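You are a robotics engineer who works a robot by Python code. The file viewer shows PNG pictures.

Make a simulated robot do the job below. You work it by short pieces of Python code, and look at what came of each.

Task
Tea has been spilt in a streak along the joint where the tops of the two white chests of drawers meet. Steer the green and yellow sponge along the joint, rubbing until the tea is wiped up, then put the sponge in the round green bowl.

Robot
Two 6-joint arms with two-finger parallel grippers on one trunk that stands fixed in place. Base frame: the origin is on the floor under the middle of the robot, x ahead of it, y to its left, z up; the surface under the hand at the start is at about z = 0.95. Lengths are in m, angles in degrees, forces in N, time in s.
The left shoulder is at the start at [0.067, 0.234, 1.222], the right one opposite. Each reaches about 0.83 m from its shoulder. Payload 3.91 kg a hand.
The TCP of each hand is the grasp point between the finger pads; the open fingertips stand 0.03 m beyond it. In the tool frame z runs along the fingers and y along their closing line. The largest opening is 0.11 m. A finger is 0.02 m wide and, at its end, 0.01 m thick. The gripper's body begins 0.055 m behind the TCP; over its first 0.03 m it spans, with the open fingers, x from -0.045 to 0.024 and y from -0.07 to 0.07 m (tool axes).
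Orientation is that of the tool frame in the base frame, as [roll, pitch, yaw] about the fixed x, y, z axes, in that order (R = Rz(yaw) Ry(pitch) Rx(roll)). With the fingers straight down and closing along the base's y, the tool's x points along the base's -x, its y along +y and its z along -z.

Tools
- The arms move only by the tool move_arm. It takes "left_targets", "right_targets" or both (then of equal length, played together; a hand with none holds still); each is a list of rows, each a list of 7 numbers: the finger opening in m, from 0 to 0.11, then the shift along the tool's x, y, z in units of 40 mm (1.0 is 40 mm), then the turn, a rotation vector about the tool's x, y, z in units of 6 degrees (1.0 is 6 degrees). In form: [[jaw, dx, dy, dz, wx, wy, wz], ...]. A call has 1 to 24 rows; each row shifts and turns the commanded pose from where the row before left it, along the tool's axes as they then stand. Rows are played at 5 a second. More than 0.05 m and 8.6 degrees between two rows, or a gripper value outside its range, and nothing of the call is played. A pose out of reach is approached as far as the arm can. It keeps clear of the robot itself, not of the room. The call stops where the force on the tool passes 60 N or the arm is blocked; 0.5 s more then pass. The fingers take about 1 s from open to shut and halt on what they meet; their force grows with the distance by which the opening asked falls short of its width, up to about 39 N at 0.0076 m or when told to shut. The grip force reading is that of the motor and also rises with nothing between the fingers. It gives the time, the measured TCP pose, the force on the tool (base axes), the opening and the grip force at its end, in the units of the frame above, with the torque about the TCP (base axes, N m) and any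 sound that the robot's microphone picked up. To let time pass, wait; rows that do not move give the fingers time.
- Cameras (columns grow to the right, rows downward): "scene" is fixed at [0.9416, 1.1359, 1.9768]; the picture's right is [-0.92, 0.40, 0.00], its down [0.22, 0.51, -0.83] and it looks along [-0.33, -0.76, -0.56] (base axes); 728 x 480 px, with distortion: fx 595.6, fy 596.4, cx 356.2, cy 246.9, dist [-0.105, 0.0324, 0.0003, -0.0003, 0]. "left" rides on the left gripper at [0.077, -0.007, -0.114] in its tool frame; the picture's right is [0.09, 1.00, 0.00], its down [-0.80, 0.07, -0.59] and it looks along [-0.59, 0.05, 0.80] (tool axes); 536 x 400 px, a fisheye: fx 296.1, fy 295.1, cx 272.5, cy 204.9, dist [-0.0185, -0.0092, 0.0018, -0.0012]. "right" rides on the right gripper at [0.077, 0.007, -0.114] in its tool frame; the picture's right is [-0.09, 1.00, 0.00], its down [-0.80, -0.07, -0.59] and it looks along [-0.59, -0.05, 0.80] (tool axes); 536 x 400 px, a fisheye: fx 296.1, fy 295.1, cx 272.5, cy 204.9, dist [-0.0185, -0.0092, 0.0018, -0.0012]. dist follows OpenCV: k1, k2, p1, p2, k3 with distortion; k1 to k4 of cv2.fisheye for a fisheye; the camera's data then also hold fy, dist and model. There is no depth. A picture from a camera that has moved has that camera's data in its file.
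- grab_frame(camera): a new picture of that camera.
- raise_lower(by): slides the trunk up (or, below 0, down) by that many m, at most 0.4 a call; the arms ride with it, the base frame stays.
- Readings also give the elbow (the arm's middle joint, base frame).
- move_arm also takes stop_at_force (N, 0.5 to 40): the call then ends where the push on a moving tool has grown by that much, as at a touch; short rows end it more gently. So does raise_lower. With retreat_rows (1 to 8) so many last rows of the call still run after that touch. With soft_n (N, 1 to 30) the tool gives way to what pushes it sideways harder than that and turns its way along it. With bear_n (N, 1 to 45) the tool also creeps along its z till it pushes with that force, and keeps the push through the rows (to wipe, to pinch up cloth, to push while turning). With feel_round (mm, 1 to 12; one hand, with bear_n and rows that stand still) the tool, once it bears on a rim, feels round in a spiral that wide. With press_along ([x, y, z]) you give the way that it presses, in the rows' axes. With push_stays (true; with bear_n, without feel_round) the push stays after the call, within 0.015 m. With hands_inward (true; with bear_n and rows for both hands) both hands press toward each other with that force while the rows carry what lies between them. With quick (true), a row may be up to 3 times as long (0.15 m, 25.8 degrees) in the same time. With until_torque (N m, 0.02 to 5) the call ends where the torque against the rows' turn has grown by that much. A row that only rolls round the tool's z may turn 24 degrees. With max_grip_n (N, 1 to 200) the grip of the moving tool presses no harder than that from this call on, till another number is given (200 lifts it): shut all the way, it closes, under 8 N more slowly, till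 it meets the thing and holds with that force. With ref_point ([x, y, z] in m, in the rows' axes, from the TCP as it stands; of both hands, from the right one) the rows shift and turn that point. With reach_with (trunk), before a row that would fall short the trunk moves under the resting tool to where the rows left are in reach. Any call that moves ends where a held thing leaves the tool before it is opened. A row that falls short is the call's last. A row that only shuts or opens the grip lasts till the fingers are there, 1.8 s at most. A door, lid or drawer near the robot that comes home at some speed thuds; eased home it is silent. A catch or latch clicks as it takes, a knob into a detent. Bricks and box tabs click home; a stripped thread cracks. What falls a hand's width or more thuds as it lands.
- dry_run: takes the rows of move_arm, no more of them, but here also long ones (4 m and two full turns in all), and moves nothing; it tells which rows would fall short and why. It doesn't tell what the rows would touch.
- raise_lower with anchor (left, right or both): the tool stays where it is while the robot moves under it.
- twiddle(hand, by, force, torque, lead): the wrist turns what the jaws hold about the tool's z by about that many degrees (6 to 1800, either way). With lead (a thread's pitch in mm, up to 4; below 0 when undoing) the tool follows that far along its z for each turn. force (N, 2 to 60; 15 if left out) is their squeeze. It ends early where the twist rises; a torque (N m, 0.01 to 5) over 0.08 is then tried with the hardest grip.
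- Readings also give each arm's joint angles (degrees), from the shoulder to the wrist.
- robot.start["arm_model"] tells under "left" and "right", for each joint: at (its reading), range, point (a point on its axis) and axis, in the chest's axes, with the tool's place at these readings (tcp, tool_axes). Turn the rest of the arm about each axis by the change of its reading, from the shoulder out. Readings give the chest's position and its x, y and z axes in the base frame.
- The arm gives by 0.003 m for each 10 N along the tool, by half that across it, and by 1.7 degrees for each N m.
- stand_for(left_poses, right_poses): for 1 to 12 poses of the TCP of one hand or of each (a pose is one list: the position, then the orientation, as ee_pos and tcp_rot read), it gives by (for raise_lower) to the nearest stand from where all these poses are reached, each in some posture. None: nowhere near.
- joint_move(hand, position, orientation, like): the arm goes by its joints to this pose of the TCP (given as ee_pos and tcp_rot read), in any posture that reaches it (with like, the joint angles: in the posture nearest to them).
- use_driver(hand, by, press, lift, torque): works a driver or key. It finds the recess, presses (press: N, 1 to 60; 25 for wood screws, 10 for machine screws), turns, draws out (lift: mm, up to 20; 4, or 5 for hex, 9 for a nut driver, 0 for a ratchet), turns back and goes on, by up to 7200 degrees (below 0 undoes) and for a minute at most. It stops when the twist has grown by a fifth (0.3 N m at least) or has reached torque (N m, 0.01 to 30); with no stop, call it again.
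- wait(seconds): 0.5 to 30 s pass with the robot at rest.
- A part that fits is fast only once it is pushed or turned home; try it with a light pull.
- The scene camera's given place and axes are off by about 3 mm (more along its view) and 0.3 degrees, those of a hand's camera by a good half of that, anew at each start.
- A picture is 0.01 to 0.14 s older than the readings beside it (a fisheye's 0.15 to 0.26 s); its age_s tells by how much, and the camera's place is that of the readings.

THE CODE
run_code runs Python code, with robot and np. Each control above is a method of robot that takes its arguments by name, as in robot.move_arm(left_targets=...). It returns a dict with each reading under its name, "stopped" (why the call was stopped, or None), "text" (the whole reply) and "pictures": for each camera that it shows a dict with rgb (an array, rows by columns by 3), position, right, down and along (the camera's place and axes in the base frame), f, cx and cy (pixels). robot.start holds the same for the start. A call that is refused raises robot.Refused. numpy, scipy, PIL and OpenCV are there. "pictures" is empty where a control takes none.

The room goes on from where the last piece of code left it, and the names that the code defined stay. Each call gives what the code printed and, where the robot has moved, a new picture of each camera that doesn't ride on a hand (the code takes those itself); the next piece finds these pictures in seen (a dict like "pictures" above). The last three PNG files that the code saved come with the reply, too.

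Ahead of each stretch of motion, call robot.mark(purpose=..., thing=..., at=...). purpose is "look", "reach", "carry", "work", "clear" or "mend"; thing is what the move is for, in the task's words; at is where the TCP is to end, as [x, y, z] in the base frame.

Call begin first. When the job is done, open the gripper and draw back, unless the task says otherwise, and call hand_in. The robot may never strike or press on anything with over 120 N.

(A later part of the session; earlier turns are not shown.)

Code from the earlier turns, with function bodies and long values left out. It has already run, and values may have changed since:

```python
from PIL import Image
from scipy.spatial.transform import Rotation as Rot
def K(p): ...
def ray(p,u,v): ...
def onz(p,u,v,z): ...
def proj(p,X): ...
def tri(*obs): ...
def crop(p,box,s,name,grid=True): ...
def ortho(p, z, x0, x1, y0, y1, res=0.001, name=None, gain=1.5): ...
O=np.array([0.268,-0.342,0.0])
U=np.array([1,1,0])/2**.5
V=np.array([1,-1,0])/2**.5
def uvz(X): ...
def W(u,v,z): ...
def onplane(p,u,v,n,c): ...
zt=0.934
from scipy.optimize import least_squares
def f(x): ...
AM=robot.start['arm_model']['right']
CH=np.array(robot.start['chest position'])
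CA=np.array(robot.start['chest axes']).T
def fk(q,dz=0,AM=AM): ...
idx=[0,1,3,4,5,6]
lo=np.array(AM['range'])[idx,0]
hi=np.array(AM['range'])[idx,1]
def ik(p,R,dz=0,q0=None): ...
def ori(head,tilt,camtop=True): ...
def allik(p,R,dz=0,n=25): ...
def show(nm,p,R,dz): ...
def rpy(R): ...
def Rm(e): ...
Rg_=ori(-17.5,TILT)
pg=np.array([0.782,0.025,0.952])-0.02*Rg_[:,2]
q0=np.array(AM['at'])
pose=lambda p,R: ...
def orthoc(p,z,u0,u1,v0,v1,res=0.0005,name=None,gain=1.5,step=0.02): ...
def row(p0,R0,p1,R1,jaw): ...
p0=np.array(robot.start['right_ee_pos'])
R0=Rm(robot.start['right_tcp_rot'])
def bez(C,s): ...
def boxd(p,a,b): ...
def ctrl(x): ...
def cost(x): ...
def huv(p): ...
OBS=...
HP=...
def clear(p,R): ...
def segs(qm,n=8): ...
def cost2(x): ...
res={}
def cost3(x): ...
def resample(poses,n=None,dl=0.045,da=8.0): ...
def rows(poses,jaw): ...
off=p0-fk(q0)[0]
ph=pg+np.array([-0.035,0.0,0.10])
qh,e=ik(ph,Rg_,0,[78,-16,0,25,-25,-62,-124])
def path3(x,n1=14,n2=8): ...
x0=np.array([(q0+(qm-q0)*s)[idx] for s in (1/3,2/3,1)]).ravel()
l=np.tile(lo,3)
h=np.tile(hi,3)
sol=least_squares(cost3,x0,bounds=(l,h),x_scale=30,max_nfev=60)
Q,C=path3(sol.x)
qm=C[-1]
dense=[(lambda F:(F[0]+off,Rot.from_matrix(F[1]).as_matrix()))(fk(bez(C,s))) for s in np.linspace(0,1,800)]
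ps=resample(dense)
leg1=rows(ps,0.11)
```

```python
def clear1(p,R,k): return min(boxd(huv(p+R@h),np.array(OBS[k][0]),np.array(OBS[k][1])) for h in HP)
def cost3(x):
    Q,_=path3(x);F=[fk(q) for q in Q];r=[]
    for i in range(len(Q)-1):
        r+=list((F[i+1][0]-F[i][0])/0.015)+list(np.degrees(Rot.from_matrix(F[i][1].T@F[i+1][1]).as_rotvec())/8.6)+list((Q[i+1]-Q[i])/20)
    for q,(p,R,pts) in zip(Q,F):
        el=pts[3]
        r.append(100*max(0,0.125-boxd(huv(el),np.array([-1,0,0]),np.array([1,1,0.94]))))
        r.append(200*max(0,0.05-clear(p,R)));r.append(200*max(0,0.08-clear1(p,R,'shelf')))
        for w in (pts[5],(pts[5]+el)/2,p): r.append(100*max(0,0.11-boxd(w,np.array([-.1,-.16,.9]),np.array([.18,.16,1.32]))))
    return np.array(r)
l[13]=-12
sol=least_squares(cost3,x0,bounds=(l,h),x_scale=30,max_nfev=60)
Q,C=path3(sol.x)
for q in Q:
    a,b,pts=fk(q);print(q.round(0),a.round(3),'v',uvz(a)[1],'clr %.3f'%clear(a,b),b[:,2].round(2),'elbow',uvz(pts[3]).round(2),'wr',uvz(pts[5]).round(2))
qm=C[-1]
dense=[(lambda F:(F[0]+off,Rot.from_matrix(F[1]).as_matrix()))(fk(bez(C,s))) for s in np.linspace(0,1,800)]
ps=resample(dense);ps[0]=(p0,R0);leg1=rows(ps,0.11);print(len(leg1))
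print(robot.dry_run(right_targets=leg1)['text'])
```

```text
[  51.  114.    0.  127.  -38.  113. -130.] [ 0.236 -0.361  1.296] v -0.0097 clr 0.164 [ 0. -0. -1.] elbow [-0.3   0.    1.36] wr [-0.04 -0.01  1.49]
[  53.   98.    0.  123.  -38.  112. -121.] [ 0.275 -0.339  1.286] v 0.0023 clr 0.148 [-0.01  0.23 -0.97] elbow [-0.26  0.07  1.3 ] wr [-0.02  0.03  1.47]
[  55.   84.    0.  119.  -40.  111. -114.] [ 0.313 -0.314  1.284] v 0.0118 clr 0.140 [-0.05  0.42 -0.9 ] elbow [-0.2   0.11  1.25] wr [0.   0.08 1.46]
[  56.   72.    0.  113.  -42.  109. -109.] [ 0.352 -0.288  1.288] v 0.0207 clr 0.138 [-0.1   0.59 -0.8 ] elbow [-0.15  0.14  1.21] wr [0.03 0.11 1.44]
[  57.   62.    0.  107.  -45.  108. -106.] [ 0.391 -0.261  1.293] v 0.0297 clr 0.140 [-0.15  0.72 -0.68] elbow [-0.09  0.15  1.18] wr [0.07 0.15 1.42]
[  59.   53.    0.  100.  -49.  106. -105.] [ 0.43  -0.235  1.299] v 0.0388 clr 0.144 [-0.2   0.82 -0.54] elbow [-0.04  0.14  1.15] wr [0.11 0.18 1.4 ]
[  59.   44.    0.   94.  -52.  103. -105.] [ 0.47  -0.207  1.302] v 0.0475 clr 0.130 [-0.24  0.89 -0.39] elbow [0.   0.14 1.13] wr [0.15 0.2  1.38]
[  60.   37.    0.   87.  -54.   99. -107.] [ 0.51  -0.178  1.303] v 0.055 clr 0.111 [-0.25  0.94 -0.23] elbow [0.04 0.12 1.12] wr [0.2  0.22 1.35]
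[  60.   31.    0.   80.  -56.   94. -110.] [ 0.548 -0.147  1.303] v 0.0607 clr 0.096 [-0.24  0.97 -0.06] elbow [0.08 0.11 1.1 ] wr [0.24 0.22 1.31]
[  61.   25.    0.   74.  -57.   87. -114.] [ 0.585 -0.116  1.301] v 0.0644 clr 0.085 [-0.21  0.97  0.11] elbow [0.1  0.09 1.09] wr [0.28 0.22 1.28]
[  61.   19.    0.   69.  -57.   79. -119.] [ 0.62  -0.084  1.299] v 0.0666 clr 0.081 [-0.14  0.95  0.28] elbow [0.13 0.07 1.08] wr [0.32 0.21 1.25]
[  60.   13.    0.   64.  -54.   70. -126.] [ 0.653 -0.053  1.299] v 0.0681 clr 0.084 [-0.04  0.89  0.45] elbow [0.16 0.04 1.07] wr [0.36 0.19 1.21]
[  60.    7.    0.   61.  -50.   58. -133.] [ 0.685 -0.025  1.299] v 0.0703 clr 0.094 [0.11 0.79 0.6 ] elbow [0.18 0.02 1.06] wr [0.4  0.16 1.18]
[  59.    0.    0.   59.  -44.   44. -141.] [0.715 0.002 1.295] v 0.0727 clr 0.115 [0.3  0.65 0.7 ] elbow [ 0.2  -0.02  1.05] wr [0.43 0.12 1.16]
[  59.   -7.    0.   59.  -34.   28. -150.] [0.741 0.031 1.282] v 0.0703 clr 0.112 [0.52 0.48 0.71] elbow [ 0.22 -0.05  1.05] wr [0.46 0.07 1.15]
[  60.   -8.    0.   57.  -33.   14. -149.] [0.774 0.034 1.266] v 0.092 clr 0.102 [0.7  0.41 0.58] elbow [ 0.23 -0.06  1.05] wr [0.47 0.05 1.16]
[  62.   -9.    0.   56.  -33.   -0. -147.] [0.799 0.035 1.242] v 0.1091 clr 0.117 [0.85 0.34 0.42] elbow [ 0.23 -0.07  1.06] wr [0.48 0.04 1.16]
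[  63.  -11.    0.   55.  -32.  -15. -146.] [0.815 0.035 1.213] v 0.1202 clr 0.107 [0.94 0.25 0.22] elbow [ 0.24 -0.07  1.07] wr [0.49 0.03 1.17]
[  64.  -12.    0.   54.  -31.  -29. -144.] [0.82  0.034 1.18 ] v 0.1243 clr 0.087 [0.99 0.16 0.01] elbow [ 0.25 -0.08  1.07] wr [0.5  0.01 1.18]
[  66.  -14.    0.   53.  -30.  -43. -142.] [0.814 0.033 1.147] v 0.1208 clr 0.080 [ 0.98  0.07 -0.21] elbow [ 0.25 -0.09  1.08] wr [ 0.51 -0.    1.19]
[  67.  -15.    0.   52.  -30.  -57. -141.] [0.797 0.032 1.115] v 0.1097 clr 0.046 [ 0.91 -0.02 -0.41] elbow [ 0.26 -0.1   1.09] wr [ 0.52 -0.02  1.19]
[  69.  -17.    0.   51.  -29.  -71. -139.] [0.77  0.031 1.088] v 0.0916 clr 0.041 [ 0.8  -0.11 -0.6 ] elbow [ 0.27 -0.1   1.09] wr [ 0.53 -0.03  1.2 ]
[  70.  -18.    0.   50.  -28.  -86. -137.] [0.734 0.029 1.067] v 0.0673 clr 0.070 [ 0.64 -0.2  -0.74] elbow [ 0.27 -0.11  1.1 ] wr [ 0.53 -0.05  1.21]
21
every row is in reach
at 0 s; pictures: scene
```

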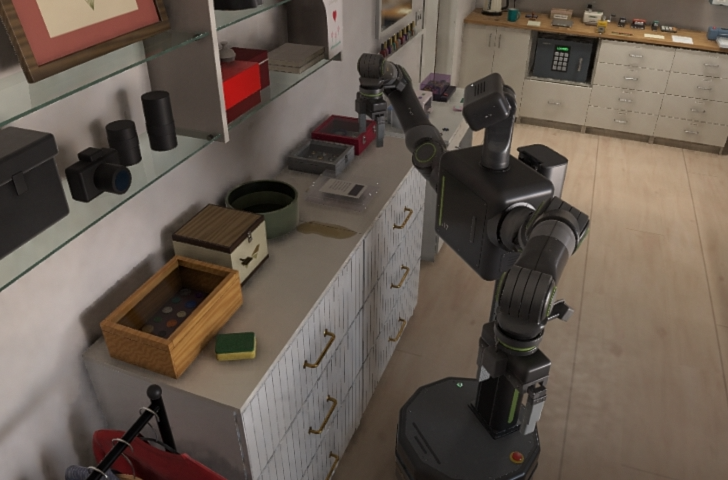

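```python
def armclr(pts): return min(boxd(huv(pts[3]+(pts[5]-pts[3])*s),np.array(a),np.array(b)) for s in (0,.33,.66,1) for a,b in OBS.values())
def cost3(x):
    Q,_=path3(x);F=[fk(q) for q in Q];r=[]
    for i in range(len(Q)-1):
        r+=list((F[i+1][0]-F[i][0])/0.015)+list(np.degrees(Rot.from_matrix(F[i][1].T@F[i+1][1]).as_rotvec())/8.6)+list((Q[i+1]-Q[i])/20)
    for q,(p,R,pts) in zip(Q,F):
        el=pts[3]
        r.append(300*max(0,0.13-armclr(pts)))
        r.append(200*max(0,0.05-clear(p,R)));r.append(200*max(0,0.08-clear1(p,R,'shelf')))
        for w in (pts[5],(pts[5]+el)/2,p): r.append(100*max(0,0.11-boxd(w,np.array([-.1,-.16,.9]),np.array([.18,.16,1.32]))))
    return np.array(r)
sol=least_squares(cost3,x0,bounds=(l,h),x_scale=30,max_nfev=80)
Q,C=path3(sol.x)
for q in Q:
    a,b,pts=fk(q);print(q.round(0),a.round(3),'v',uvz(a)[1],'clr %.3f %.3f'%(clear(a,b),armclr(pts)),b[:,2].round(2),'elbow',uvz(pts[3]).round(2),'wr',uvz(pts[5]).round(2))
qm=C[-1]
dense=[(lambda F:(F[0]+off,Rot.from_matrix(F[1]).as_matrix()))(fk(bez(C,s))) for s in np.linspace(0,1,800)]
ps=resample(dense);ps[0]=(p0,R0);leg1=rows(ps,0.11);print(len(leg1))
print(robot.dry_run(right_targets=leg1)['text'])
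```

```text
[  51.  114.    0.  127.  -38.  113. -130.] [ 0.236 -0.361  1.296] v -0.0097 clr 0.164 0.232 [ 0. -0. -1.] elbow [-0.3   0.    1.36] wr [-0.04 -0.01  1.49]
[  57.   97.    0.  126.  -38.  113. -116.] [ 0.267 -0.332  1.287] v -0.0075 clr 0.158 0.171 [ 0.02  0.2  -0.98] elbow [-0.25  0.07  1.3 ] wr [-0.02  0.02  1.47]
[  61.   82.    0.  124.  -41.  112. -105.] [ 0.301 -0.299  1.286] v -0.0073 clr 0.158 0.146 [ 0.03  0.35 -0.94] elbow [-0.18  0.12  1.26] wr [0.   0.04 1.46]
[ 64.  69.   0. 122. -47. 111. -97.] [ 0.336 -0.26   1.29 ] v -0.0101 clr 0.161 0.135 [ 0.03  0.49 -0.87] elbow [-0.12  0.14  1.23] wr [0.04 0.05 1.46]
[ 66.  57.   0. 119. -54. 109. -90.] [ 0.37  -0.219  1.298] v -0.0148 clr 0.169 0.138 [ 0.03  0.61 -0.79] elbow [-0.05  0.15  1.2 ] wr [0.07 0.06 1.45]
[ 67.  47.   0. 115. -62. 106. -86.] [ 0.405 -0.177  1.308] v -0.0195 clr 0.178 0.138 [ 0.03  0.72 -0.69] elbow [0.01 0.14 1.18] wr [0.11 0.07 1.44]
[ 67.  38.   0. 111. -71. 102. -83.] [ 0.441 -0.137  1.317] v -0.0221 clr 0.188 0.138 [ 0.04  0.82 -0.58] elbow [0.05 0.13 1.16] wr [0.15 0.08 1.43]
[ 67.  31.   0. 106. -79.  98. -83.] [ 0.479 -0.101  1.324] v -0.0215 clr 0.197 0.143 [ 0.05  0.89 -0.45] elbow [0.09 0.11 1.14] wr [0.19 0.09 1.41]
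[ 66.  24.   0. 101. -85.  92. -85.] [ 0.517 -0.067  1.326] v -0.0184 clr 0.183 0.135 [ 0.07  0.94 -0.33] elbow [0.12 0.09 1.12] wr [0.23 0.1  1.39]
[ 65.  18.   0.  95. -89.  85. -89.] [ 0.553 -0.036  1.325] v -0.0146 clr 0.171 0.129 [ 0.08  0.98 -0.19] elbow [0.15 0.07 1.1 ] wr [0.28 0.11 1.36]
[ 63.  13.   0.  89. -91.  76. -96.] [ 0.587 -0.006  1.321] v -0.0118 clr 0.161 0.130 [ 0.09  1.   -0.03] elbow [0.17 0.05 1.09] wr [0.32 0.11 1.33]
[  62.    7.    0.   82.  -88.   67. -104.] [0.618 0.022 1.317] v -0.0101 clr 0.153 0.140 [0.11 0.98 0.15] elbow [0.18 0.02 1.07] wr [0.36 0.11 1.29]
[  61.    2.    0.   75.  -81.   55. -115.] [0.648 0.047 1.315] v -0.0062 clr 0.146 0.129 [0.15 0.92 0.36] elbow [ 0.2  -0.01  1.06] wr [0.4  0.1  1.25]
[  61.   -4.    0.   67.  -70.   43. -127.] [0.683 0.066 1.31 ] v 0.0052 clr 0.144 0.128 [0.27 0.79 0.55] elbow [ 0.22 -0.04  1.06] wr [0.44 0.08 1.2 ]
[  61.  -10.    0.   58.  -52.   28. -142.] [0.727 0.084 1.284] v 0.0229 clr 0.160 0.139 [0.48 0.6  0.63] elbow [ 0.23 -0.07  1.05] wr [0.48 0.04 1.16]
[  62.  -11.    0.   57.  -49.   14. -141.] [0.761 0.074 1.276] v 0.0545 clr 0.128 0.146 [0.67 0.48 0.56] elbow [ 0.24 -0.07  1.06] wr [0.49 0.03 1.17]
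[  63.  -12.    0.   56.  -46.   -0. -141.] [0.789 0.063 1.257] v 0.0818 clr 0.118 0.154 [0.83 0.36 0.43] elbow [ 0.24 -0.08  1.07] wr [0.5  0.02 1.17]
[  64.  -13.    0.   55.  -43.  -15. -140.] [0.807 0.052 1.23 ] v 0.1024 clr 0.131 0.161 [0.93 0.24 0.26] elbow [ 0.25 -0.08  1.07] wr [0.5  0.01 1.18]
[  65.  -14.    0.   54.  -40.  -29. -140.] [0.815 0.043 1.197] v 0.1144 clr 0.107 0.169 [0.99 0.13 0.06] elbow [ 0.25 -0.09  1.08] wr [ 0.51 -0.    1.19]
[  67.  -15.    0.   53.  -37.  -43. -139.] [0.812 0.037 1.161] v 0.1167 clr 0.094 0.177 [ 0.99  0.03 -0.16] elbow [ 0.26 -0.09  1.08] wr [ 0.52 -0.01  1.19]
[  68.  -16.    0.   52.  -34.  -57. -138.] [0.796 0.032 1.126] v 0.1091 clr 0.059 0.184 [ 0.92 -0.06 -0.38] elbow [ 0.26 -0.1   1.09] wr [ 0.52 -0.02  1.2 ]
[  69.  -17.    0.   51.  -31.  -71. -138.] [0.77  0.03  1.093] v 0.0922 clr 0.043 0.192 [ 0.81 -0.13 -0.58] elbow [ 0.27 -0.11  1.09] wr [ 0.53 -0.03  1.2 ]
[  70.  -18.    0.   50.  -28.  -86. -137.] [0.734 0.029 1.067] v 0.0673 clr 0.070 0.200 [ 0.64 -0.2  -0.74] elbow [ 0.27 -0.11  1.1 ] wr [ 0.53 -0.05  1.21]
20
right hand would fall short: row 5, 6, 7, 8, 9, 10, 11, 12, 13, 14, 15, 16, 17, 18, 20 (row 5: joint 2, 6 at its end (1 is at the shoulder); short by 0.035 m and 5.0 degrees; another posture of the arm reaches the last pose; with reach_with the robot looks for a place from which the rows are in reach)
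at 0 s; pictures: scene
```

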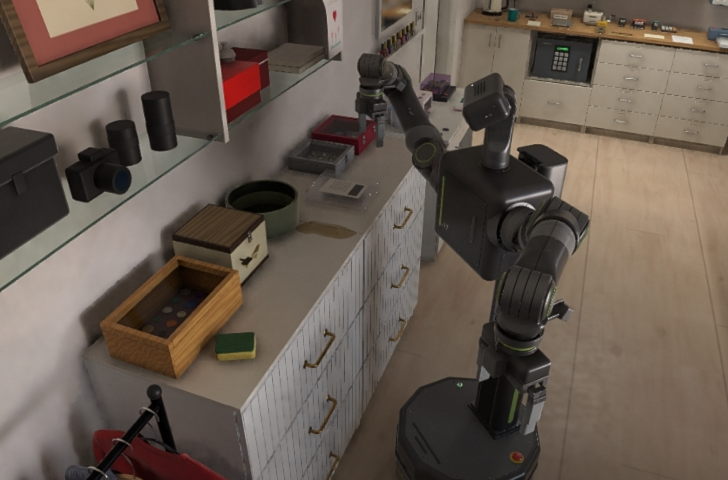

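```python
def path3(x,n1=14,n2=9):
    qm=np.zeros(7);qm[idx]=x
    return [q0+(qm-q0)*s for s in np.linspace(0,1,n1+1)]+[qm+(qh-qm)*s for s in np.linspace(0,1,n2+1)[1:]],[qm]
l2=lo+6;h2=hi-6;l2[1]=-14;l2[2]=30
for st in ([62,0,60,-70,50,-130],[65,-10,60,-70,15,-130],[60,10,80,-90,80,-110]):
    sol=least_squares(cost3,st,bounds=(l2,h2),x_scale=30,max_nfev=80);print(sol.x.round(0),sol.cost)
Q,C=path3(sol.x);qm=C[-1]
for q in Q:
    a,b,pts=fk(q);print(q.round(0),a.round(3),'v',uvz(a)[1],'clr %.3f %.3f'%(clear(a,b),armclr(pts)),b[:,2].round(2),'elbow',uvz(pts[3]).round(2),'wr',uvz(pts[5]).round(2))
```

```text
[  63.  -14.  104.  -47.  -37. -145.] 160.10525471545498
[  63.  -14.  104.  -47.  -37. -145.] 160.10525465743086
[  63.  -14.  104.  -51.  -30. -160.] 160.16860061748656
[  51.  114.    0.  127.  -38.  113. -130.] [ 0.236 -0.361  1.296] v -0.0097 clr 0.164 0.232 [ 0. -0. -1.] elbow [-0.3   0.    1.36] wr [-0.04 -0.01  1.49]
[  52.  105.    0.  125.  -39.  103. -132.] [ 0.277 -0.324  1.294] v -0.0059 clr 0.154 0.195 [ 0.1   0.26 -0.96] elbow [-0.28  0.04  1.33] wr [-0.03  0.02  1.48]
[  52.   96.    0.  124.  -40.   92. -134.] [ 0.312 -0.285  1.303] v -0.0095 clr 0.153 0.171 [ 0.15  0.51 -0.85] elbow [-0.25  0.08  1.29] wr [-0.02  0.04  1.46]
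[  53.   87.    0.  122.  -41.   82. -136.] [ 0.34  -0.246  1.324] v -0.0169 clr 0.156 0.149 [ 0.15  0.73 -0.67] elbow [-0.21  0.11  1.26] wr [0.   0.06 1.45]
[  54.   78.    0.  120.  -42.   72. -138.] [ 0.362 -0.213  1.353] v -0.0249 clr 0.161 0.140 [ 0.12  0.89 -0.44] elbow [-0.17  0.13  1.23] wr [0.02 0.08 1.44]
[  55.   68.    0.  119.  -43.   62. -141.] [ 0.38  -0.187  1.387] v -0.0301 clr 0.168 0.128 [ 0.07  0.98 -0.17] elbow [-0.13  0.14  1.2 ] wr [0.05 0.09 1.42]
[  56.   59.    0.  117.  -44.   51. -143.] [ 0.398 -0.17   1.424] v -0.0302 clr 0.173 0.125 [0.02 0.99 0.1 ] elbow [-0.08  0.14  1.17] wr [0.08 0.1  1.4 ]
[  57.   50.    0.  115.  -44.   41. -145.] [ 0.416 -0.161  1.459] v -0.0238 clr 0.176 0.127 [-0.02  0.93  0.36] elbow [-0.03  0.14  1.14] wr [0.11 0.1  1.39]
[  58.   41.    0.  114.  -45.   31. -147.] [ 0.436 -0.158  1.488] v -0.0111 clr 0.176 0.119 [-0.03  0.8   0.59] elbow [0.02 0.13 1.12] wr [0.15 0.1  1.38]
[  59.   32.    0.  112.  -46.   21. -149.] [ 0.461 -0.158  1.51 ] v 0.0063 clr 0.155 0.125 [-0.    0.63  0.78] elbow [0.06 0.11 1.1 ] wr [0.18 0.09 1.36]
[  59.   23.    0.  110.  -47.   11. -152.] [ 0.489 -0.157  1.523] v 0.0256 clr 0.135 0.145 [0.07 0.44 0.9 ] elbow [0.11 0.08 1.08] wr [0.22 0.07 1.35]
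[  60.   13.    0.  109.  -48.    0. -154.] [ 0.52  -0.152  1.525] v 0.0433 clr 0.122 0.138 [0.19 0.24 0.95] elbow [0.15 0.05 1.07] wr [0.25 0.05 1.34]
[  61.    4.    0.  107.  -49.  -10. -156.] [ 0.55  -0.138  1.517] v 0.0551 clr 0.119 0.131 [0.33 0.08 0.94] elbow [0.19 0.01 1.07] wr [0.29 0.02 1.34]
[  62.   -5.    0.  105.  -50.  -20. -158.] [ 0.577 -0.114  1.501] v 0.0572 clr 0.128 0.136 [ 0.5  -0.05  0.87] elbow [ 0.22 -0.04  1.06] wr [ 0.32 -0.02  1.34]
[  63.  -14.    0.  104.  -51.  -30. -160.] [ 0.597 -0.079  1.478] v 0.0462 clr 0.135 0.160 [ 0.66 -0.12  0.74] elbow [ 0.25 -0.09  1.07] wr [ 0.35 -0.06  1.34]
[  64.  -14.    0.   98.  -49.  -36. -158.] [ 0.643 -0.062  1.445] v 0.067 clr 0.109 0.164 [ 0.79 -0.11  0.6 ] elbow [ 0.25 -0.09  1.07] wr [ 0.37 -0.05  1.33]
[  65.  -15.    0.   92.  -46.  -43. -155.] [ 0.683 -0.045  1.406] v 0.0831 clr 0.089 0.169 [ 0.89 -0.1   0.45] elbow [ 0.25 -0.1   1.07] wr [ 0.4  -0.05  1.32]
[  65.  -15.    0.   86.  -43.  -49. -153.] [ 0.715 -0.028  1.362] v 0.0945 clr 0.076 0.173 [ 0.96 -0.09  0.27] elbow [ 0.26 -0.1   1.08] wr [ 0.42 -0.05  1.31]
[  66.  -16.    0.   80.  -41.  -55. -150.] [ 0.74  -0.013  1.314] v 0.1009 clr 0.085 0.178 [ 0.99 -0.09  0.08] elbow [ 0.26 -0.1   1.08] wr [ 0.44 -0.04  1.3 ]
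[  67.  -16.    0.   74.  -38.  -61. -148.] [0.755 0.    1.263] v 0.1026 clr 0.127 0.182 [ 0.99 -0.09 -0.1 ] elbow [ 0.26 -0.1   1.08] wr [ 0.47 -0.04  1.28]
[  68.  -17.    0.   68.  -36.  -67. -145.] [0.763 0.012 1.211] v 0.0996 clr 0.148 0.187 [ 0.95 -0.11 -0.29] elbow [ 0.26 -0.1   1.09] wr [ 0.49 -0.04  1.27]
[  68.  -17.    0.   62.  -33.  -73. -142.] [0.761 0.02  1.16 ] v 0.0924 clr 0.097 0.191 [ 0.88 -0.13 -0.46] elbow [ 0.27 -0.11  1.09] wr [ 0.5  -0.04  1.25]
[  69.  -17.    0.   56.  -31.  -79. -140.] [0.751 0.026 1.112] v 0.0815 clr 0.064 0.196 [ 0.77 -0.16 -0.62] elbow [ 0.27 -0.11  1.1 ] wr [ 0.52 -0.04  1.23]
[  70.  -18.    0.   50.  -28.  -86. -137.] [0.734 0.029 1.067] v 0.0673 clr 0.070 0.200 [ 0.64 -0.2  -0.74] elbow [ 0.27 -0.11  1.1 ] wr [ 0.53 -0.05  1.21]
at 0 s; pictures: none, as the robot has not moved
```

```python
def pathN(x,n=7):
    k=len(x)//6;C=np.zeros((k,7));C[:,idx]=x.reshape(k,6);C=[q0,*C,qh]
    return [q0]+[a+(b-a)*s for a,b in zip(C,C[1:]) for s in np.linspace(0,1,n+1)[1:]],C
def costN(x):
    Q,_=pathN(x);F=[fk(q) for q in Q]
    Lp=sum(np.linalg.norm(F[i+1][0]-F[i][0]) for i in range(len(F)-1))
    La=sum(Rot.from_matrix(F[i][1].T@F[i+1][1]).magnitude() for i in range(len(F)-1))
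    r=[Lp*10,La*1.2]
    for q,(p,R,pts) in zip(Q,F):
        r.append(200*max(0,0.128-armclr(pts)))
        r.append(100*max(0,0.048-clear(p,R)));r.append(100*max(0,0.08-clear1(p,R,'shelf')))
        for w in (pts[5],(pts[5]+pts[3])/2,p): r.append(100*max(0,0.11-boxd(w,np.array([-.1,-.16,.9]),np.array([.18,.16,1.32]))))
    return np.array(r)
from scipy.optimize import minimize
outs=[]
for st in ([65,5,80,-88,67,-110],[66,24,101,-85,92,-95,61,-8,62,-60,35,-135]):
    k=len(st)//6
    s=minimize(lambda x:(costN(x*30)**2).sum(),np.array(st)/30,method='SLSQP',bounds=list(zip(np.tile(l2,k)/30,np.tile(h2,k)/30)),options=dict(maxiter=60))
    x=s.x*30;c=costN(x);print(x.round(0),s.fun,c[0]/10,np.degrees(c[1]/1.2));outs.append(x)
    for q in pathN(x)[0]:
        a,b,pts=fk(q);print('  ',a.round(3),'v',uvz(a)[1],'clr %.3f %.3f'%(clear(a,b),armclr(pts)),b[:,2].round(2),'elbow',uvz(pts[3]).round(2),'wr',uvz(pts[5]).round(2))
```

```text
[  62.  -14.  102.  -92.  -18. -154.] 160.6574345560411 1.0464430240591827 314.24326441474153
   [ 0.236 -0.361  1.296] v -0.0097 clr 0.164 0.232 [ 0. -0. -1.] elbow [-0.3   0.    1.36] wr [-0.04 -0.01  1.49]
   [ 0.327 -0.299  1.299] v 0.0115 clr 0.136 0.170 [ 0.22  0.44 -0.87] elbow [-0.25  0.08  1.29] wr [-0.02  0.04  1.46]
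   [ 0.397 -0.231  1.337] v 0.0127 clr 0.126 0.138 [ 0.29  0.81 -0.52] elbow [-0.18  0.13  1.23] wr [0.02 0.08 1.43]
   [ 0.446 -0.178  1.395] v 0.0097 clr 0.128 0.123 [ 0.25  0.97 -0.04] elbow [-0.08  0.14  1.16] wr [0.08 0.11 1.4 ]
   [ 0.483 -0.147  1.454] v 0.0137 clr 0.132 0.118 [0.18 0.88 0.44] elbow [0.01 0.13 1.11] wr [0.15 0.11 1.37]
   [ 0.515 -0.13   1.495] v 0.0249 clr 0.139 0.144 [0.17 0.59 0.79] elbow [0.11 0.08 1.08] wr [0.22 0.08 1.35]
   [ 0.543 -0.114  1.509] v 0.0326 clr 0.156 0.126 [0.25 0.21 0.95] elbow [0.19 0.   1.06] wr [0.29 0.03 1.33]
   [ 0.558 -0.083  1.497] v 0.0219 clr 0.190 0.155 [ 0.4  -0.15  0.9 ] elbow [ 0.25 -0.09  1.06] wr [ 0.35 -0.05  1.33]
   [ 0.619 -0.078  1.465] v 0.0617 clr 0.142 0.162 [ 0.59 -0.22  0.78] elbow [ 0.25 -0.09  1.06] wr [ 0.39 -0.05  1.32]
   [ 0.676 -0.067  1.418] v 0.0944 clr 0.096 0.168 [ 0.76 -0.27  0.59] elbow [ 0.25 -0.1   1.07] wr [ 0.42 -0.04  1.31]
   [ 0.723 -0.051  1.357] v 0.1162 clr 0.065 0.174 [ 0.89 -0.28  0.35] elbow [ 0.26 -0.1   1.08] wr [ 0.45 -0.04  1.29]
   [ 0.755 -0.031  1.287] v 0.1247 clr 0.088 0.181 [ 0.96 -0.27  0.07] elbow [ 0.26 -0.1   1.08] wr [ 0.47 -0.04  1.27]
   [ 0.768 -0.01   1.211] v 0.1188 clr 0.153 0.187 [ 0.94 -0.25 -0.23] elbow [ 0.26 -0.11  1.09] wr [ 0.5  -0.04  1.25]
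   [0.761 0.011 1.135] v 0.0989 clr 0.075 0.194 [ 0.83 -0.22 -0.51] elbow [ 0.27 -0.11  1.09] wr [ 0.52 -0.04  1.23]
   [0.734 0.029 1.067] v 0.0673 clr 0.070 0.200 [ 0.64 -0.2  -0.74] elbow [ 0.27 -0.11  1.1 ] wr [ 0.53 -0.05  1.21]
[  61.   32.  112. -116.   89. -102.   60.  -14.   61. -109.  -20. -135.] 135.11072222990703 1.0027876267193536 275.15058426644094
   [ 0.236 -0.361  1.296] v -0.0097 clr 0.164 0.232 [ 0. -0. -1.] elbow [-0.3   0.    1.36] wr [-0.04 -0.01  1.49]
   [ 0.297 -0.356  1.288] v 0.0304 clr 0.127 0.187 [ 0.17  0.1  -0.98] elbow [-0.27  0.05  1.32] wr [-0.03  0.02  1.47]
   [ 0.357 -0.341  1.284] v 0.0622 clr 0.100 0.157 [ 0.32  0.22 -0.92] elbow [-0.23  0.09  1.27] wr [-0.01  0.05  1.46]
   [ 0.414 -0.316  1.285] v 0.085 clr 0.083 0.140 [ 0.44  0.35 -0.83] elbow [-0.18  0.12  1.23] wr [0.02 0.07 1.44]
   [ 0.467 -0.282  1.289] v 0.0985 clr 0.078 0.128 [ 0.53  0.46 -0.72] elbow [-0.12  0.14  1.2 ] wr [0.05 0.09 1.42]
   [ 0.513 -0.242  1.297] v 0.1025 clr 0.082 0.126 [ 0.59  0.56 -0.59] elbow [-0.06  0.15  1.16] wr [0.09 0.1  1.41]
   [ 0.552 -0.195  1.307] v 0.0969 clr 0.093 0.126 [ 0.63  0.63 -0.45] elbow [0.01 0.13 1.13] wr [0.13 0.1  1.39]
   [ 0.581 -0.144  1.318] v 0.0814 clr 0.112 0.131 [ 0.66  0.68 -0.32] elbow [0.07 0.11 1.11] wr [0.18 0.08 1.38]
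   [ 0.612 -0.104  1.343] v 0.0754 clr 0.113 0.135 [ 0.6   0.79 -0.09] elbow [0.1  0.09 1.1 ] wr [0.22 0.1  1.36]
   [ 0.644 -0.076  1.364] v 0.0776 clr 0.114 0.128 [0.57 0.81 0.15] elbow [0.13 0.07 1.08] wr [0.27 0.11 1.34]
   [ 0.677 -0.056  1.375] v 0.0872 clr 0.098 0.136 [0.57 0.74 0.36] elbow [0.16 0.04 1.07] wr [0.32 0.11 1.31]
   [ 0.711 -0.042  1.372] v 0.1008 clr 0.084 0.128 [0.61 0.6  0.51] elbow [0.18 0.01 1.06] wr [0.36 0.1  1.27]
   [ 0.742 -0.029  1.352] v 0.1132 clr 0.078 0.123 [0.68 0.42 0.6 ] elbow [ 0.21 -0.02  1.06] wr [0.41 0.08 1.24]
   [ 0.764 -0.013  1.317] v 0.1187 clr 0.094 0.130 [0.77 0.22 0.6 ] elbow [ 0.22 -0.06  1.05] wr [0.45 0.05 1.2 ]
   [0.775 0.007 1.269] v 0.112 clr 0.101 0.149 [0.85 0.03 0.53] elbow [ 0.24 -0.09  1.05] wr [0.49 0.   1.17]
   [ 0.782 -0.012  1.26 ] v 0.1306 clr 0.084 0.156 [ 0.88 -0.12  0.46] elbow [ 0.25 -0.1   1.06] wr [ 0.5  -0.    1.17]
   [ 0.789 -0.026  1.24 ] v 0.1454 clr 0.095 0.163 [ 0.92 -0.25  0.32] elbow [ 0.25 -0.1   1.06] wr [ 0.5  -0.01  1.18]
   [ 0.794 -0.032  1.21 ] v 0.1527 clr 0.132 0.170 [ 0.94 -0.33  0.13] elbow [ 0.25 -0.1   1.07] wr [ 0.51 -0.02  1.18]
   [ 0.792 -0.029  1.173] v 0.1493 clr 0.112 0.177 [ 0.93 -0.36 -0.09] elbow [ 0.26 -0.1   1.08] wr [ 0.52 -0.02  1.19]
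   [ 0.782 -0.017  1.135] v 0.1337 clr 0.081 0.185 [ 0.88 -0.34 -0.33] elbow [ 0.26 -0.11  1.09] wr [ 0.52 -0.03  1.2 ]
   [0.763 0.003 1.098] v 0.1058 clr 0.043 0.193 [ 0.78 -0.29 -0.55] elbow [ 0.27 -0.11  1.09] wr [ 0.53 -0.04  1.2 ]
   [0.734 0.029 1.067] v 0.0673 clr 0.070 0.200 [ 0.64 -0.2  -0.74] elbow [ 0.27 -0.11  1.1 ] wr [ 0.53 -0.05  1.21]
at 0 s; pictures: none, as the robot has not moved
```

```python
qm=np.array([63,-14,0,104,-55,-32,-148.])
pm,Rm_,_=fk(qm)
robot.mark(purpose='reach',thing='green and yellow sponge',at=list(map(float,ph)))
r=robot.joint_move(hand='right',position=list(map(float,pm+off)),orientation=list(map(float,rpy(Rm_))),like=list(map(float,qm)))
print(r['text'])
if r['stopped'] is None and np.abs(np.array(r['right_joint angles'])-qm).max()<12:
    r=robot.joint_move(hand='right',position=list(map(float,ph)),orientation=list(map(float,rpy(Rg_))),like=list(map(float,qh)))
    print(r['text'])
def snap(name='r.png',cam='right',s=2):
    p=robot.grab_frame(camera=cam)['pictures'][cam]
    Image.fromarray(p['rgb']).resize((p['rgb'].shape[1]*s,p['rgb'].shape[0]*s),Image.LANCZOS).save(name);return p
H1=snap()
```

```text
Traceback (most recent call last):
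  File "code17", line 5, in <module>
    r=robot.joint_move(hand='right',position=list(map(float,pm+off)),orientation=list(map(float,rpy(Rm_))),like=list(map(float,qm)))
Refused: it found no way there; nothing moved
at 0 s; pictures: scene
```

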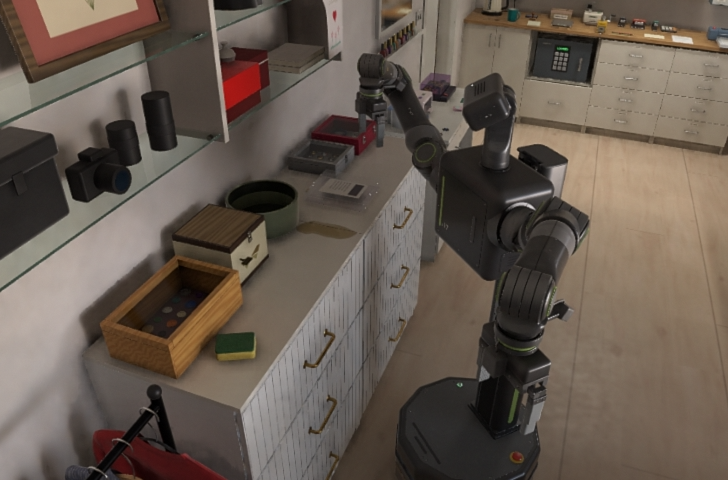

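```python
def snap(name='r.png',cam='right',s=2):
    p=robot.grab_frame(camera=cam)['pictures'][cam]
    Image.fromarray(p['rgb']).resize((p['rgb'].shape[1]*s,p['rgb'].shape[0]*s),Image.LANCZOS).save(name);return p
for q in ([63,-14,0,104,-55,-32,-148.],[66,-5,0,100,-60,-30,-140.],[66,24,0,101,-85,92,-95],qh):
    p,R,_=fk(q);p=p+off;R=Rot.from_matrix(R).as_matrix()
    print(q,rpy(R).round(1),robot.stand_for(right_poses=[pose(p,R)])['text'],robot.dry_run(right_targets=[row(p0,R0,p,R,0.11)])['text'])
    print([x.round(0) for x in allik(p-off,R,0,14)])
```

```text
[63, -14, 0, 104, -55, -32, -148.0] [ -10.7  -41.8 -178. ] by: 0.0 right hand would fall short: row 1 (row 1: joint 2 at its end (1 is at the shoulder); short by 0.458 m and 161.0 degrees; another posture of the arm reaches the last pose; with reach_with the robot looks for a place from which the rows are in reach)
[array([  63.,  -14.,    0.,  104.,  -55.,  -32., -148.]), array([ 63., -14.,   0., 104., 125.,  32.,  32.])]
[66, -5, 0, 100, -60, -30, -140.0] [ -7.4 -36.8 174.4] by: 0.0 right hand would fall short: row 1 (row 1: joint 2 at its end (1 is at the shoulder); short by 0.458 m and 161.0 degrees; another posture of the arm reaches the last pose; with reach_with the robot looks for a place from which the rows are in reach)
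[array([ 66.,  -5.,   0., 100., 120.,  30.,  40.]), array([  66.,   -5.,    0.,  100.,  -60.,  -30., -140.])]
[66, 24, 0, 101, -85, 92, -95] [109.2  -6.7 174. ] by: 0.0 right hand would fall short: row 1 (row 1: joint 2 at its end (1 is at the shoulder); short by 0.295 m and 52.0 degrees; another posture of the arm reaches the last pose; with reach_with the robot looks for a place from which the rows are in reach)
[array([ 66.,  24.,   0., 101., -85.,  92., -95.]), array([ 66.,  24.,   0., 101.,  95., -92.,  85.])]
[  69.99204294  -17.93575241    0.           50.04121633  -28.15037764
  -85.54624103 -137.34502228] [-180.   -42.   -17.5] by: 0.0 right hand would fall short: row 1 (row 1: joint 2 at its end (1 is at the shoulder); short by 0.619 m and 150.0 degrees; another posture of the arm reaches the last pose; with reach_with the robot looks for a place from which the rows are in reach)
[array([  70.,  -18.,    0.,   50.,  -28.,  -86., -137.])]
at 0 s; pictures: scene
```

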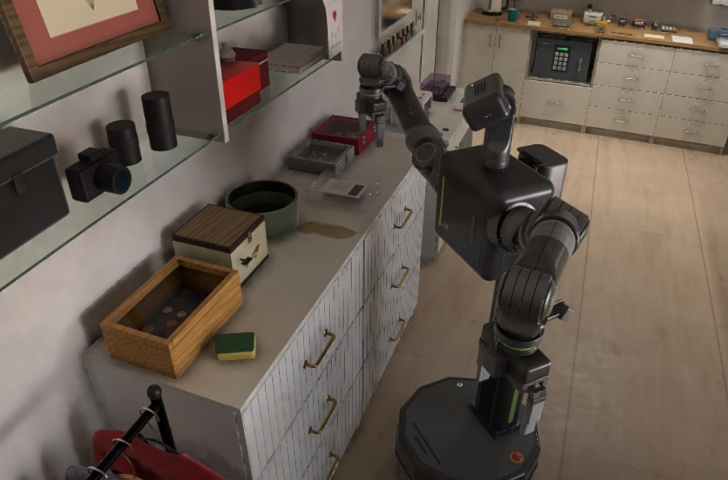

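```python
x=np.array([68,24,103,-95,88,-105, 64,-12,66,-70,-22,-138.])
c=costN(x);print(c[0]/10,np.degrees(c[1]/1.2))
Q,C=pathN(x)
for q in Q:
    a,b,pts=fk(q);print('  ',a.round(3),'v',uvz(a)[1],'clr %.3f %.3f'%(clear(a,b),armclr(pts)),b[:,2].round(2),'elbow',uvz(pts[3]).round(2),'wr',uvz(pts[5]).round(2))
```

```text
1.106529789870711 282.69720112835967
   [ 0.236 -0.361  1.296] v -0.0097 clr 0.164 0.232 [ 0. -0. -1.] elbow [-0.3   0.    1.36] wr [-0.04 -0.01  1.49]
   [ 0.294 -0.349  1.293] v 0.0233 clr 0.131 0.183 [ 0.14  0.16 -0.98] elbow [-0.27  0.06  1.31] wr [-0.03  0.03  1.48]
   [ 0.35  -0.327  1.295] v 0.0471 clr 0.106 0.150 [ 0.25  0.34 -0.91] elbow [-0.22  0.1   1.27] wr [-0.01  0.06  1.47]
   [ 0.403 -0.293  1.301] v 0.0607 clr 0.094 0.131 [ 0.31  0.51 -0.81] elbow [-0.16  0.13  1.23] wr [0.02 0.09 1.45]
   [ 0.45  -0.249  1.31 ] v 0.063 clr 0.092 0.115 [ 0.33  0.65 -0.68] elbow [-0.09  0.15  1.2 ] wr [0.06 0.11 1.44]
   [ 0.489 -0.196  1.323] v 0.0531 clr 0.103 0.113 [ 0.32  0.77 -0.54] elbow [-0.02  0.15  1.17] wr [0.11 0.11 1.43]
   [ 0.519 -0.133  1.337] v 0.0298 clr 0.127 0.127 [ 0.29  0.87 -0.41] elbow [0.06 0.13 1.15] wr [0.17 0.11 1.41]
   [ 0.536 -0.063  1.353] v -0.0081 clr 0.167 0.151 [ 0.25  0.93 -0.28] elbow [0.13 0.09 1.13] wr [0.23 0.08 1.41]
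   [ 0.552 -0.031  1.39 ] v -0.0192 clr 0.183 0.145 [0.17 0.99 0.02] elbow [0.15 0.07 1.12] wr [0.27 0.09 1.39]
   [ 0.577 -0.014  1.424] v -0.0134 clr 0.171 0.143 [0.16 0.94 0.31] elbow [0.17 0.05 1.11] wr [0.3  0.09 1.37]
   [ 0.612 -0.01   1.445] v 0.0085 clr 0.141 0.149 [0.22 0.81 0.55] elbow [0.19 0.03 1.1 ] wr [0.34 0.09 1.34]
   [ 0.656 -0.012  1.448] v 0.0412 clr 0.110 0.156 [0.35 0.62 0.7 ] elbow [0.21 0.   1.09] wr [0.38 0.08 1.31]
   [ 0.704 -0.016  1.427] v 0.0771 clr 0.085 0.150 [0.54 0.4  0.74] elbow [ 0.22 -0.02  1.08] wr [0.41 0.06 1.29]
   [ 0.747 -0.014  1.382] v 0.1069 clr 0.077 0.150 [0.73 0.2  0.66] elbow [ 0.24 -0.05  1.08] wr [0.45 0.04 1.26]
   [ 0.777 -0.005  1.315] v 0.1221 clr 0.058 0.158 [0.89 0.02 0.46] elbow [ 0.25 -0.08  1.07] wr [0.48 0.01 1.23]
   [ 0.79  -0.011  1.286] v 0.1354 clr 0.066 0.164 [ 0.94 -0.07  0.32] elbow [ 0.25 -0.08  1.08] wr [ 0.49 -0.    1.23]
   [ 0.798 -0.013  1.252] v 0.1424 clr 0.103 0.170 [ 0.98 -0.14  0.15] elbow [ 0.25 -0.09  1.08] wr [ 0.49 -0.01  1.22]
   [ 0.8   -0.011  1.214] v 0.1421 clr 0.132 0.176 [ 0.98 -0.18 -0.03] elbow [ 0.26 -0.09  1.08] wr [ 0.5  -0.01  1.22]
   [ 0.795 -0.005  1.175] v 0.1341 clr 0.114 0.182 [ 0.95 -0.21 -0.22] elbow [ 0.26 -0.1   1.09] wr [ 0.51 -0.02  1.22]
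   [0.782 0.005 1.136] v 0.1184 clr 0.072 0.188 [ 0.88 -0.21 -0.41] elbow [ 0.27 -0.1   1.09] wr [ 0.52 -0.03  1.21]
   [0.762 0.016 1.099] v 0.0958 clr 0.047 0.194 [ 0.78 -0.21 -0.59] elbow [ 0.27 -0.11  1.1 ] wr [ 0.53 -0.04  1.21]
   [0.734 0.029 1.067] v 0.0673 clr 0.070 0.200 [ 0.64 -0.2  -0.74] elbow [ 0.27 -0.11  1.1 ] wr [ 0.53 -0.05  1.21]
at 0 s; pictures: none, as the robot has not moved
```

```python
def jm(q,dz=0):
    p,R,_=fk(q,dz)
    return robot.joint_move(hand='right',position=list(map(float,p+off)),orientation=list(map(float,rpy(R))),like=list(map(float,q)))
def chk(qa,qb,dz=0,n=15):
    o=[]
    for s in np.linspace(0,1,n):
        a,b,pts=fk(np.array(qa)+(np.array(qb)-np.array(qa))*s,dz);o.append((clear(a,b),armclr(pts)))
    return np.min(o,0).round(3)
q1=np.array([62,32,0,114,-100,92,-102.])
c=chk(q0,q1);print(c)
if c[0]>0.07 and c[1]>0.12:
    r=jm(q1);print(r['text'])
```

```text
[0.101 0.127]
Traceback (most recent call last):
  File "code20", line 13, in <module>
    r=jm(q1);print(r['text'])
  File "code20", line 4, in jm
    return robot.joint_move(hand='right',position=list(map(float,p+off)),orientation=list(map(float,rpy(R))),like=list(map(float,q)))
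           ~~~~~~~~~~~~~~~~^^^^^^^^^^^^^^^^^^^^^^^^^^^^^^^^^^^^^^^^^^^^^^^^^^^^^^^^^^^^^^^^^^^^^^^^^^^^^^^^^^^^^^^^^^^^^^^^^^^^^^^^^^
Refused: it found no way there; nothing moved
at 0 s; pictures: scene
```

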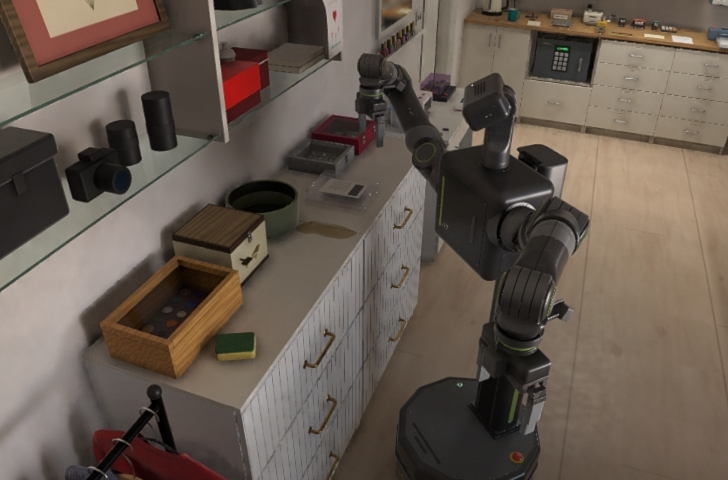

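```python
def path4(x,n=24):
    C=np.zeros((4,7));C[:,idx]=x.reshape(4,6);C=[q0,*C,qh]
    return [bez(C,s) for s in np.linspace(0,1,n+1)],C
def cost4(x):
    Q,_=path4(x);F=[fk(q) for q in Q];r=[]
    for i in range(len(Q)-1):
        dq=Q[i+1]-Q[i]
        r+=list((F[i+1][0]-F[i][0])/0.015)+list(np.degrees(Rot.from_matrix(F[i][1].T@F[i+1][1]).as_rotvec())/8.6)+list(dq/20)
        w=np.exp(-((Q[i][5]+Q[i+1][5])/2/25)**2); r.append(w*(dq[4]-dq[6])/1.5)
    for q,(p,R,pts) in zip(Q,F):
        r.append(300*max(0,0.125-armclr(pts)))
        r.append(200*max(0,0.05-clear(p,R)));r.append(200*max(0,0.08-clear1(p,R,'shelf')))
        for w in (pts[5],(pts[5]+pts[3])/2,p): r.append(100*max(0,0.11-boxd(w,np.array([-.1,-.16,.9]),np.array([.18,.16,1.32]))))
        r.append(max(0,-18-q[1]));r.append(max(0,40-q[3]))
    return np.array(r)
x0=np.array([(q0+(qh-q0)*s)[idx] for s in (.2,.4,.6,.8)]).ravel()
l=np.tile(lo-30,4);h=np.tile(hi+30,4);h[0]=50;h[4]=100;h[5]=-129;h[11]=-110;h[10]=112
x0=np.clip(x0,l+.1,h-.1)
sol=least_squares(cost4,x0,bounds=(l,h),x_scale=30,max_nfev=60)
Q,C=path4(sol.x)
for q in Q:
    a,b,pts=fk(q);print(q.round(0),a.round(3),'v',uvz(a)[1],'clr %.3f %.3f'%(clear(a,b),armclr(pts)),b[:,2].round(2),'el',uvz(pts[3]).round(2),'wr',uvz(pts[5]).round(2))
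ss=np.linspace(0,1,1000)
dense=[(lambda F:(F[0]+off,Rot.from_matrix(F[1]).as_matrix()))(fk(bez(C,s))) for s in ss]
q6=np.array([bez(C,s)[5] for s in ss]);k=int(np.argmax(q6<45))
ps=resample(dense[:k]);ps[0]=(p0,R0);leg1=rows(ps,0.11);print(len(leg1),len(resample(dense)))
print(robot.dry_run(right_targets=leg1)['text'])
for d in np.r_[np.eye(3),-np.eye(3)]*0.002:
    pp=[ps[0]]+[(a+d,b) for a,b in ps[1:]];print(d,robot.dry_run(right_targets=rows(pp,0.11))['text'][:150])
```

```text
[  51.  114.    0.  127.  -38.  113. -130.] [ 0.236 -0.361  1.296] v -0.0097 clr 0.164 0.232 [ 0. -0. -1.] el [-0.3   0.    1.36] wr [-0.04 -0.01  1.49]
[  51.  109.    0.  127.  -37.  101. -130.] [ 0.266 -0.321  1.293] v -0.0163 clr 0.166 0.209 [ 0.1   0.23 -0.97] el [-0.29  0.03  1.34] wr [-0.03  0.    1.48]
[  52.  101.    0.  126.  -37.   91. -132.] [ 0.298 -0.283  1.302] v -0.0203 clr 0.165 0.182 [ 0.15  0.48 -0.87] el [-0.26  0.06  1.31] wr [-0.02  0.02  1.47]
[  53.   91.    0.  124.  -39.   82. -133.] [ 0.329 -0.249  1.32 ] v -0.0227 clr 0.163 0.158 [ 0.16  0.69 -0.7 ] el [-0.23  0.09  1.27] wr [-0.01  0.05  1.45]
[  54.   79.    0.  121.  -42.   73. -134.] [ 0.359 -0.218  1.346] v -0.0236 clr 0.161 0.142 [ 0.13  0.87 -0.48] el [-0.18  0.12  1.23] wr [0.02 0.07 1.44]
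[  55.   67.    0.  118.  -45.   65. -136.] [ 0.388 -0.19   1.375] v -0.0226 clr 0.161 0.125 [ 0.08  0.97 -0.22] el [-0.13  0.14  1.19] wr [0.05 0.1  1.42]
[  56.   55.    0.  115.  -48.   57. -138.] [ 0.417 -0.166  1.405] v -0.0194 clr 0.163 0.122 [0.02 1.   0.05] el [-0.06  0.14  1.15] wr [0.09 0.11 1.4 ]
[  57.   43.    0.  112.  -52.   49. -140.] [ 0.446 -0.145  1.434] v -0.0138 clr 0.167 0.119 [-0.01  0.95  0.31] el [0.   0.13 1.12] wr [0.14 0.12 1.38]
[  58.   32.    0.  108.  -55.   40. -142.] [ 0.476 -0.126  1.458] v -0.0058 clr 0.171 0.124 [-0.01  0.84  0.54] el [0.06 0.11 1.09] wr [0.19 0.11 1.36]
[  59.   22.    0.  106.  -58.   31. -143.] [ 0.506 -0.11   1.476] v 0.0045 clr 0.154 0.142 [0.03 0.69 0.72] el [0.11 0.08 1.08] wr [0.24 0.09 1.34]
[  59.   13.    0.  103.  -61.   21. -145.] [ 0.537 -0.097  1.486] v 0.0171 clr 0.140 0.130 [0.12 0.52 0.84] el [0.15 0.04 1.06] wr [0.28 0.07 1.33]
[  60.    4.    0.  100.  -63.   10. -147.] [ 0.567 -0.087  1.488] v 0.0314 clr 0.131 0.123 [0.24 0.35 0.91] el [0.19 0.   1.06] wr [0.31 0.05 1.32]
[  60.   -2.    0.   98.  -64.   -1. -148.] [ 0.597 -0.079  1.481] v 0.047 clr 0.124 0.124 [0.39 0.18 0.9 ] el [ 0.21 -0.03  1.05] wr [0.34 0.02 1.31]
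[  61.   -8.    0.   96.  -64.  -12. -149.] [ 0.625 -0.073  1.464] v 0.0628 clr 0.121 0.134 [0.54 0.03 0.84] el [ 0.23 -0.06  1.05] wr [ 0.37 -0.01  1.3 ]
[  61.  -12.    0.   93.  -64.  -23. -149.] [ 0.651 -0.068  1.439] v 0.0775 clr 0.108 0.146 [ 0.68 -0.09  0.73] el [ 0.24 -0.08  1.06] wr [ 0.39 -0.03  1.3 ]
[  62.  -15.    0.   91.  -62.  -34. -150.] [ 0.674 -0.063  1.407] v 0.0897 clr 0.091 0.159 [ 0.8  -0.18  0.57] el [ 0.25 -0.1   1.06] wr [ 0.4  -0.04  1.3 ]
[  62.  -17.    0.   89.  -59.  -45. -150.] [ 0.693 -0.056  1.37 ] v 0.0986 clr 0.079 0.168 [ 0.89 -0.24  0.39] el [ 0.25 -0.11  1.06] wr [ 0.41 -0.05  1.3 ]
[  63.  -18.    0.   86.  -56.  -55. -149.] [ 0.708 -0.049  1.331] v 0.1037 clr 0.078 0.175 [ 0.94 -0.27  0.2 ] el [ 0.26 -0.12  1.07] wr [ 0.43 -0.06  1.29]
[  64.  -19.    0.   83.  -52.  -64. -148.] [ 0.718 -0.04   1.292] v 0.1052 clr 0.103 0.180 [ 0.96 -0.27  0.  ] el [ 0.26 -0.12  1.07] wr [ 0.44 -0.06  1.29]
[  65.  -18.    0.   79.  -47.  -72. -147.] [ 0.726 -0.031  1.253] v 0.1036 clr 0.140 0.183 [ 0.95 -0.27 -0.18] el [ 0.26 -0.12  1.08] wr [ 0.45 -0.06  1.29]
[  66.  -18.    0.   75.  -42.  -78. -146.] [ 0.731 -0.021  1.217] v 0.0998 clr 0.154 0.185 [ 0.91 -0.25 -0.34] el [ 0.26 -0.11  1.08] wr [ 0.47 -0.06  1.28]
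[  67.  -17.    0.   70.  -38.  -83. -144.] [ 0.734 -0.01   1.182] v 0.0943 clr 0.119 0.188 [ 0.85 -0.23 -0.48] el [ 0.27 -0.11  1.09] wr [ 0.48 -0.05  1.27]
[  68.  -17.    0.   64.  -33.  -86. -142.] [0.735 0.002 1.147] v 0.0875 clr 0.088 0.192 [ 0.78 -0.21 -0.59] el [ 0.27 -0.11  1.09] wr [ 0.5  -0.05  1.26]
[  69.  -17.    0.   58.  -30.  -87. -139.] [0.736 0.014 1.109] v 0.0789 clr 0.068 0.196 [ 0.71 -0.2  -0.68] el [ 0.27 -0.11  1.1 ] wr [ 0.52 -0.04  1.24]
[  70.  -18.    0.   50.  -28.  -86. -137.] [0.734 0.029 1.067] v 0.0673 clr 0.070 0.200 [ 0.64 -0.2  -0.74] el [ 0.27 -0.11  1.1 ] wr [ 0.53 -0.05  1.21]
15 40
every row is in reach
[0.002 0.    0.   ] right hand would fall short: row 7, 8, 9, 10, 11, 12, 13, 14, 15 (row 7: joint 6 at its end (1 is at the shoulder); short by 0.017 m and 5.0 degrees; 
[0.    0.002 0.   ] right hand would fall short: row 7, 8, 9, 10, 11, 12, 13, 14, 15 (row 7: joint 6 at its end (1 is at the shoulder); short by 0.017 m and 5.0 degrees; 
[0.    0.    0.002] right hand would fall short: row 7, 8, 9, 10, 11, 12, 13, 14, 15 (row 7: joint 6 at its end (1 is at the shoulder); short by 0.015 m and 4.0 degrees; 
[-0.002 -0.    -0.   ] every row is in reach
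[-0.    -0.002 -0.   ] every row is in reach
[-0.    -0.    -0.002] every row is in reach
at 0 s; pictures: scene
```

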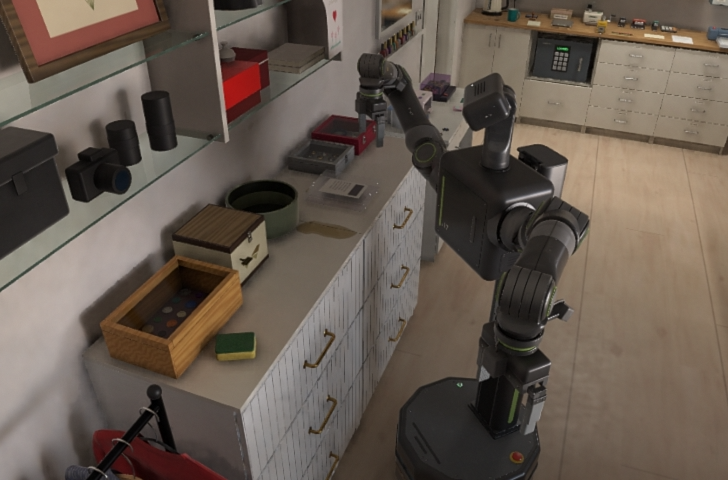

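```python
Qd=np.array([bez(C,s) for s in ss])
a1=CA@np.array(AM['axis'][0]);o1=CA@np.array(AM['point'][0])+CH
def mk(bias,dq1):
    out=[]
    for q in Qd:
        q=q.copy();b=np.interp(q[1],[60,92,110,114.27],[0,1,1,0])
        q[0]-=dq1*np.interp(q[1],[60,98,114.27],[0,1,0])
        p,R,pts=fk(q);w=pts[5]-o1;w-=a1*(w@a1);w/=np.linalg.norm(w)
        out.append((p+off-bias*b*w,Rot.from_matrix(R).as_matrix()))
    return out
k=int(np.argmax(q6<33))
for bias,dq1 in ((0.003,2),(0.005,3)):
    dn=mk(bias,dq1);ps=resample(dn[:k]);ps[0]=(p0,R0);leg1=rows(ps,0.11);print(bias,len(leg1),len(resample(dn[k:]))-1)
    print(robot.dry_run(right_targets=leg1)['text'])
    for d in np.r_[np.eye(3),-np.eye(3)]*0.003:
        pp=[ps[0]]+[(a+d,b) for a,b in ps[1:]];print(d,robot.dry_run(right_targets=rows(pp,0.11))['text'][:150])
```

```text
0.003 18 22
every row is in reach
[0.003 0.    0.   ] every row is in reach
[0.    0.003 0.   ] every row is in reach
[0.    0.    0.003] every row is in reach
[-0.003 -0.    -0.   ] right hand would fall short: row 2 (row 2: the arm can't take that pose from this posture; short by 0.023 m and 8.0 degrees; another posture of the ar
[-0.    -0.003 -0.   ] right hand would fall short: row 2 (row 2: the arm can't take that pose from this posture; short by 0.023 m and 8.0 degrees; another posture of the ar
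[-0.    -0.    -0.003] right hand would fall short: row 2 (row 2: the arm can't take that pose from this posture; short by 0.023 m and 8.0 degrees; another posture of the ar
0.005 18 22
right hand would fall short: row 2 (row 2: the arm can't take that pose from this posture; short by 0.01 m and 4.0 degrees; another posture of the arm reaches the last pose; with reach_with the robot looks for a place from which the rows are in reach)
[0.003 0.    0.   ] every row is in reach
[0.    0.003 0.   ] every row is in reach
[0.    0.    0.003] right hand would fall short: row 2 (row 2: the arm can't take that pose from this posture; short by 0.008 m and 3.0 degrees; another posture of the ar
[-0.003 -0.    -0.   ] right hand would fall short: row 1, 2 (row 1: the arm can't take that pose from this posture; short by 0.008 m and 3.0 degrees; another posture of the
[-0.    -0.003 -0.   ] right hand would fall short: row 1, 2 (row 1: joint 5 at its end (1 is at the shoulder); short by 0.008 m and 3.0 degrees; another posture of the arm 
[-0.    -0.    -0.003] right hand would fall short: row 2 (row 2: the arm can't take that pose from this posture; short by 0.022 m and 8.0 degrees; another posture of the ar
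at 0 s; pictures: scene
```

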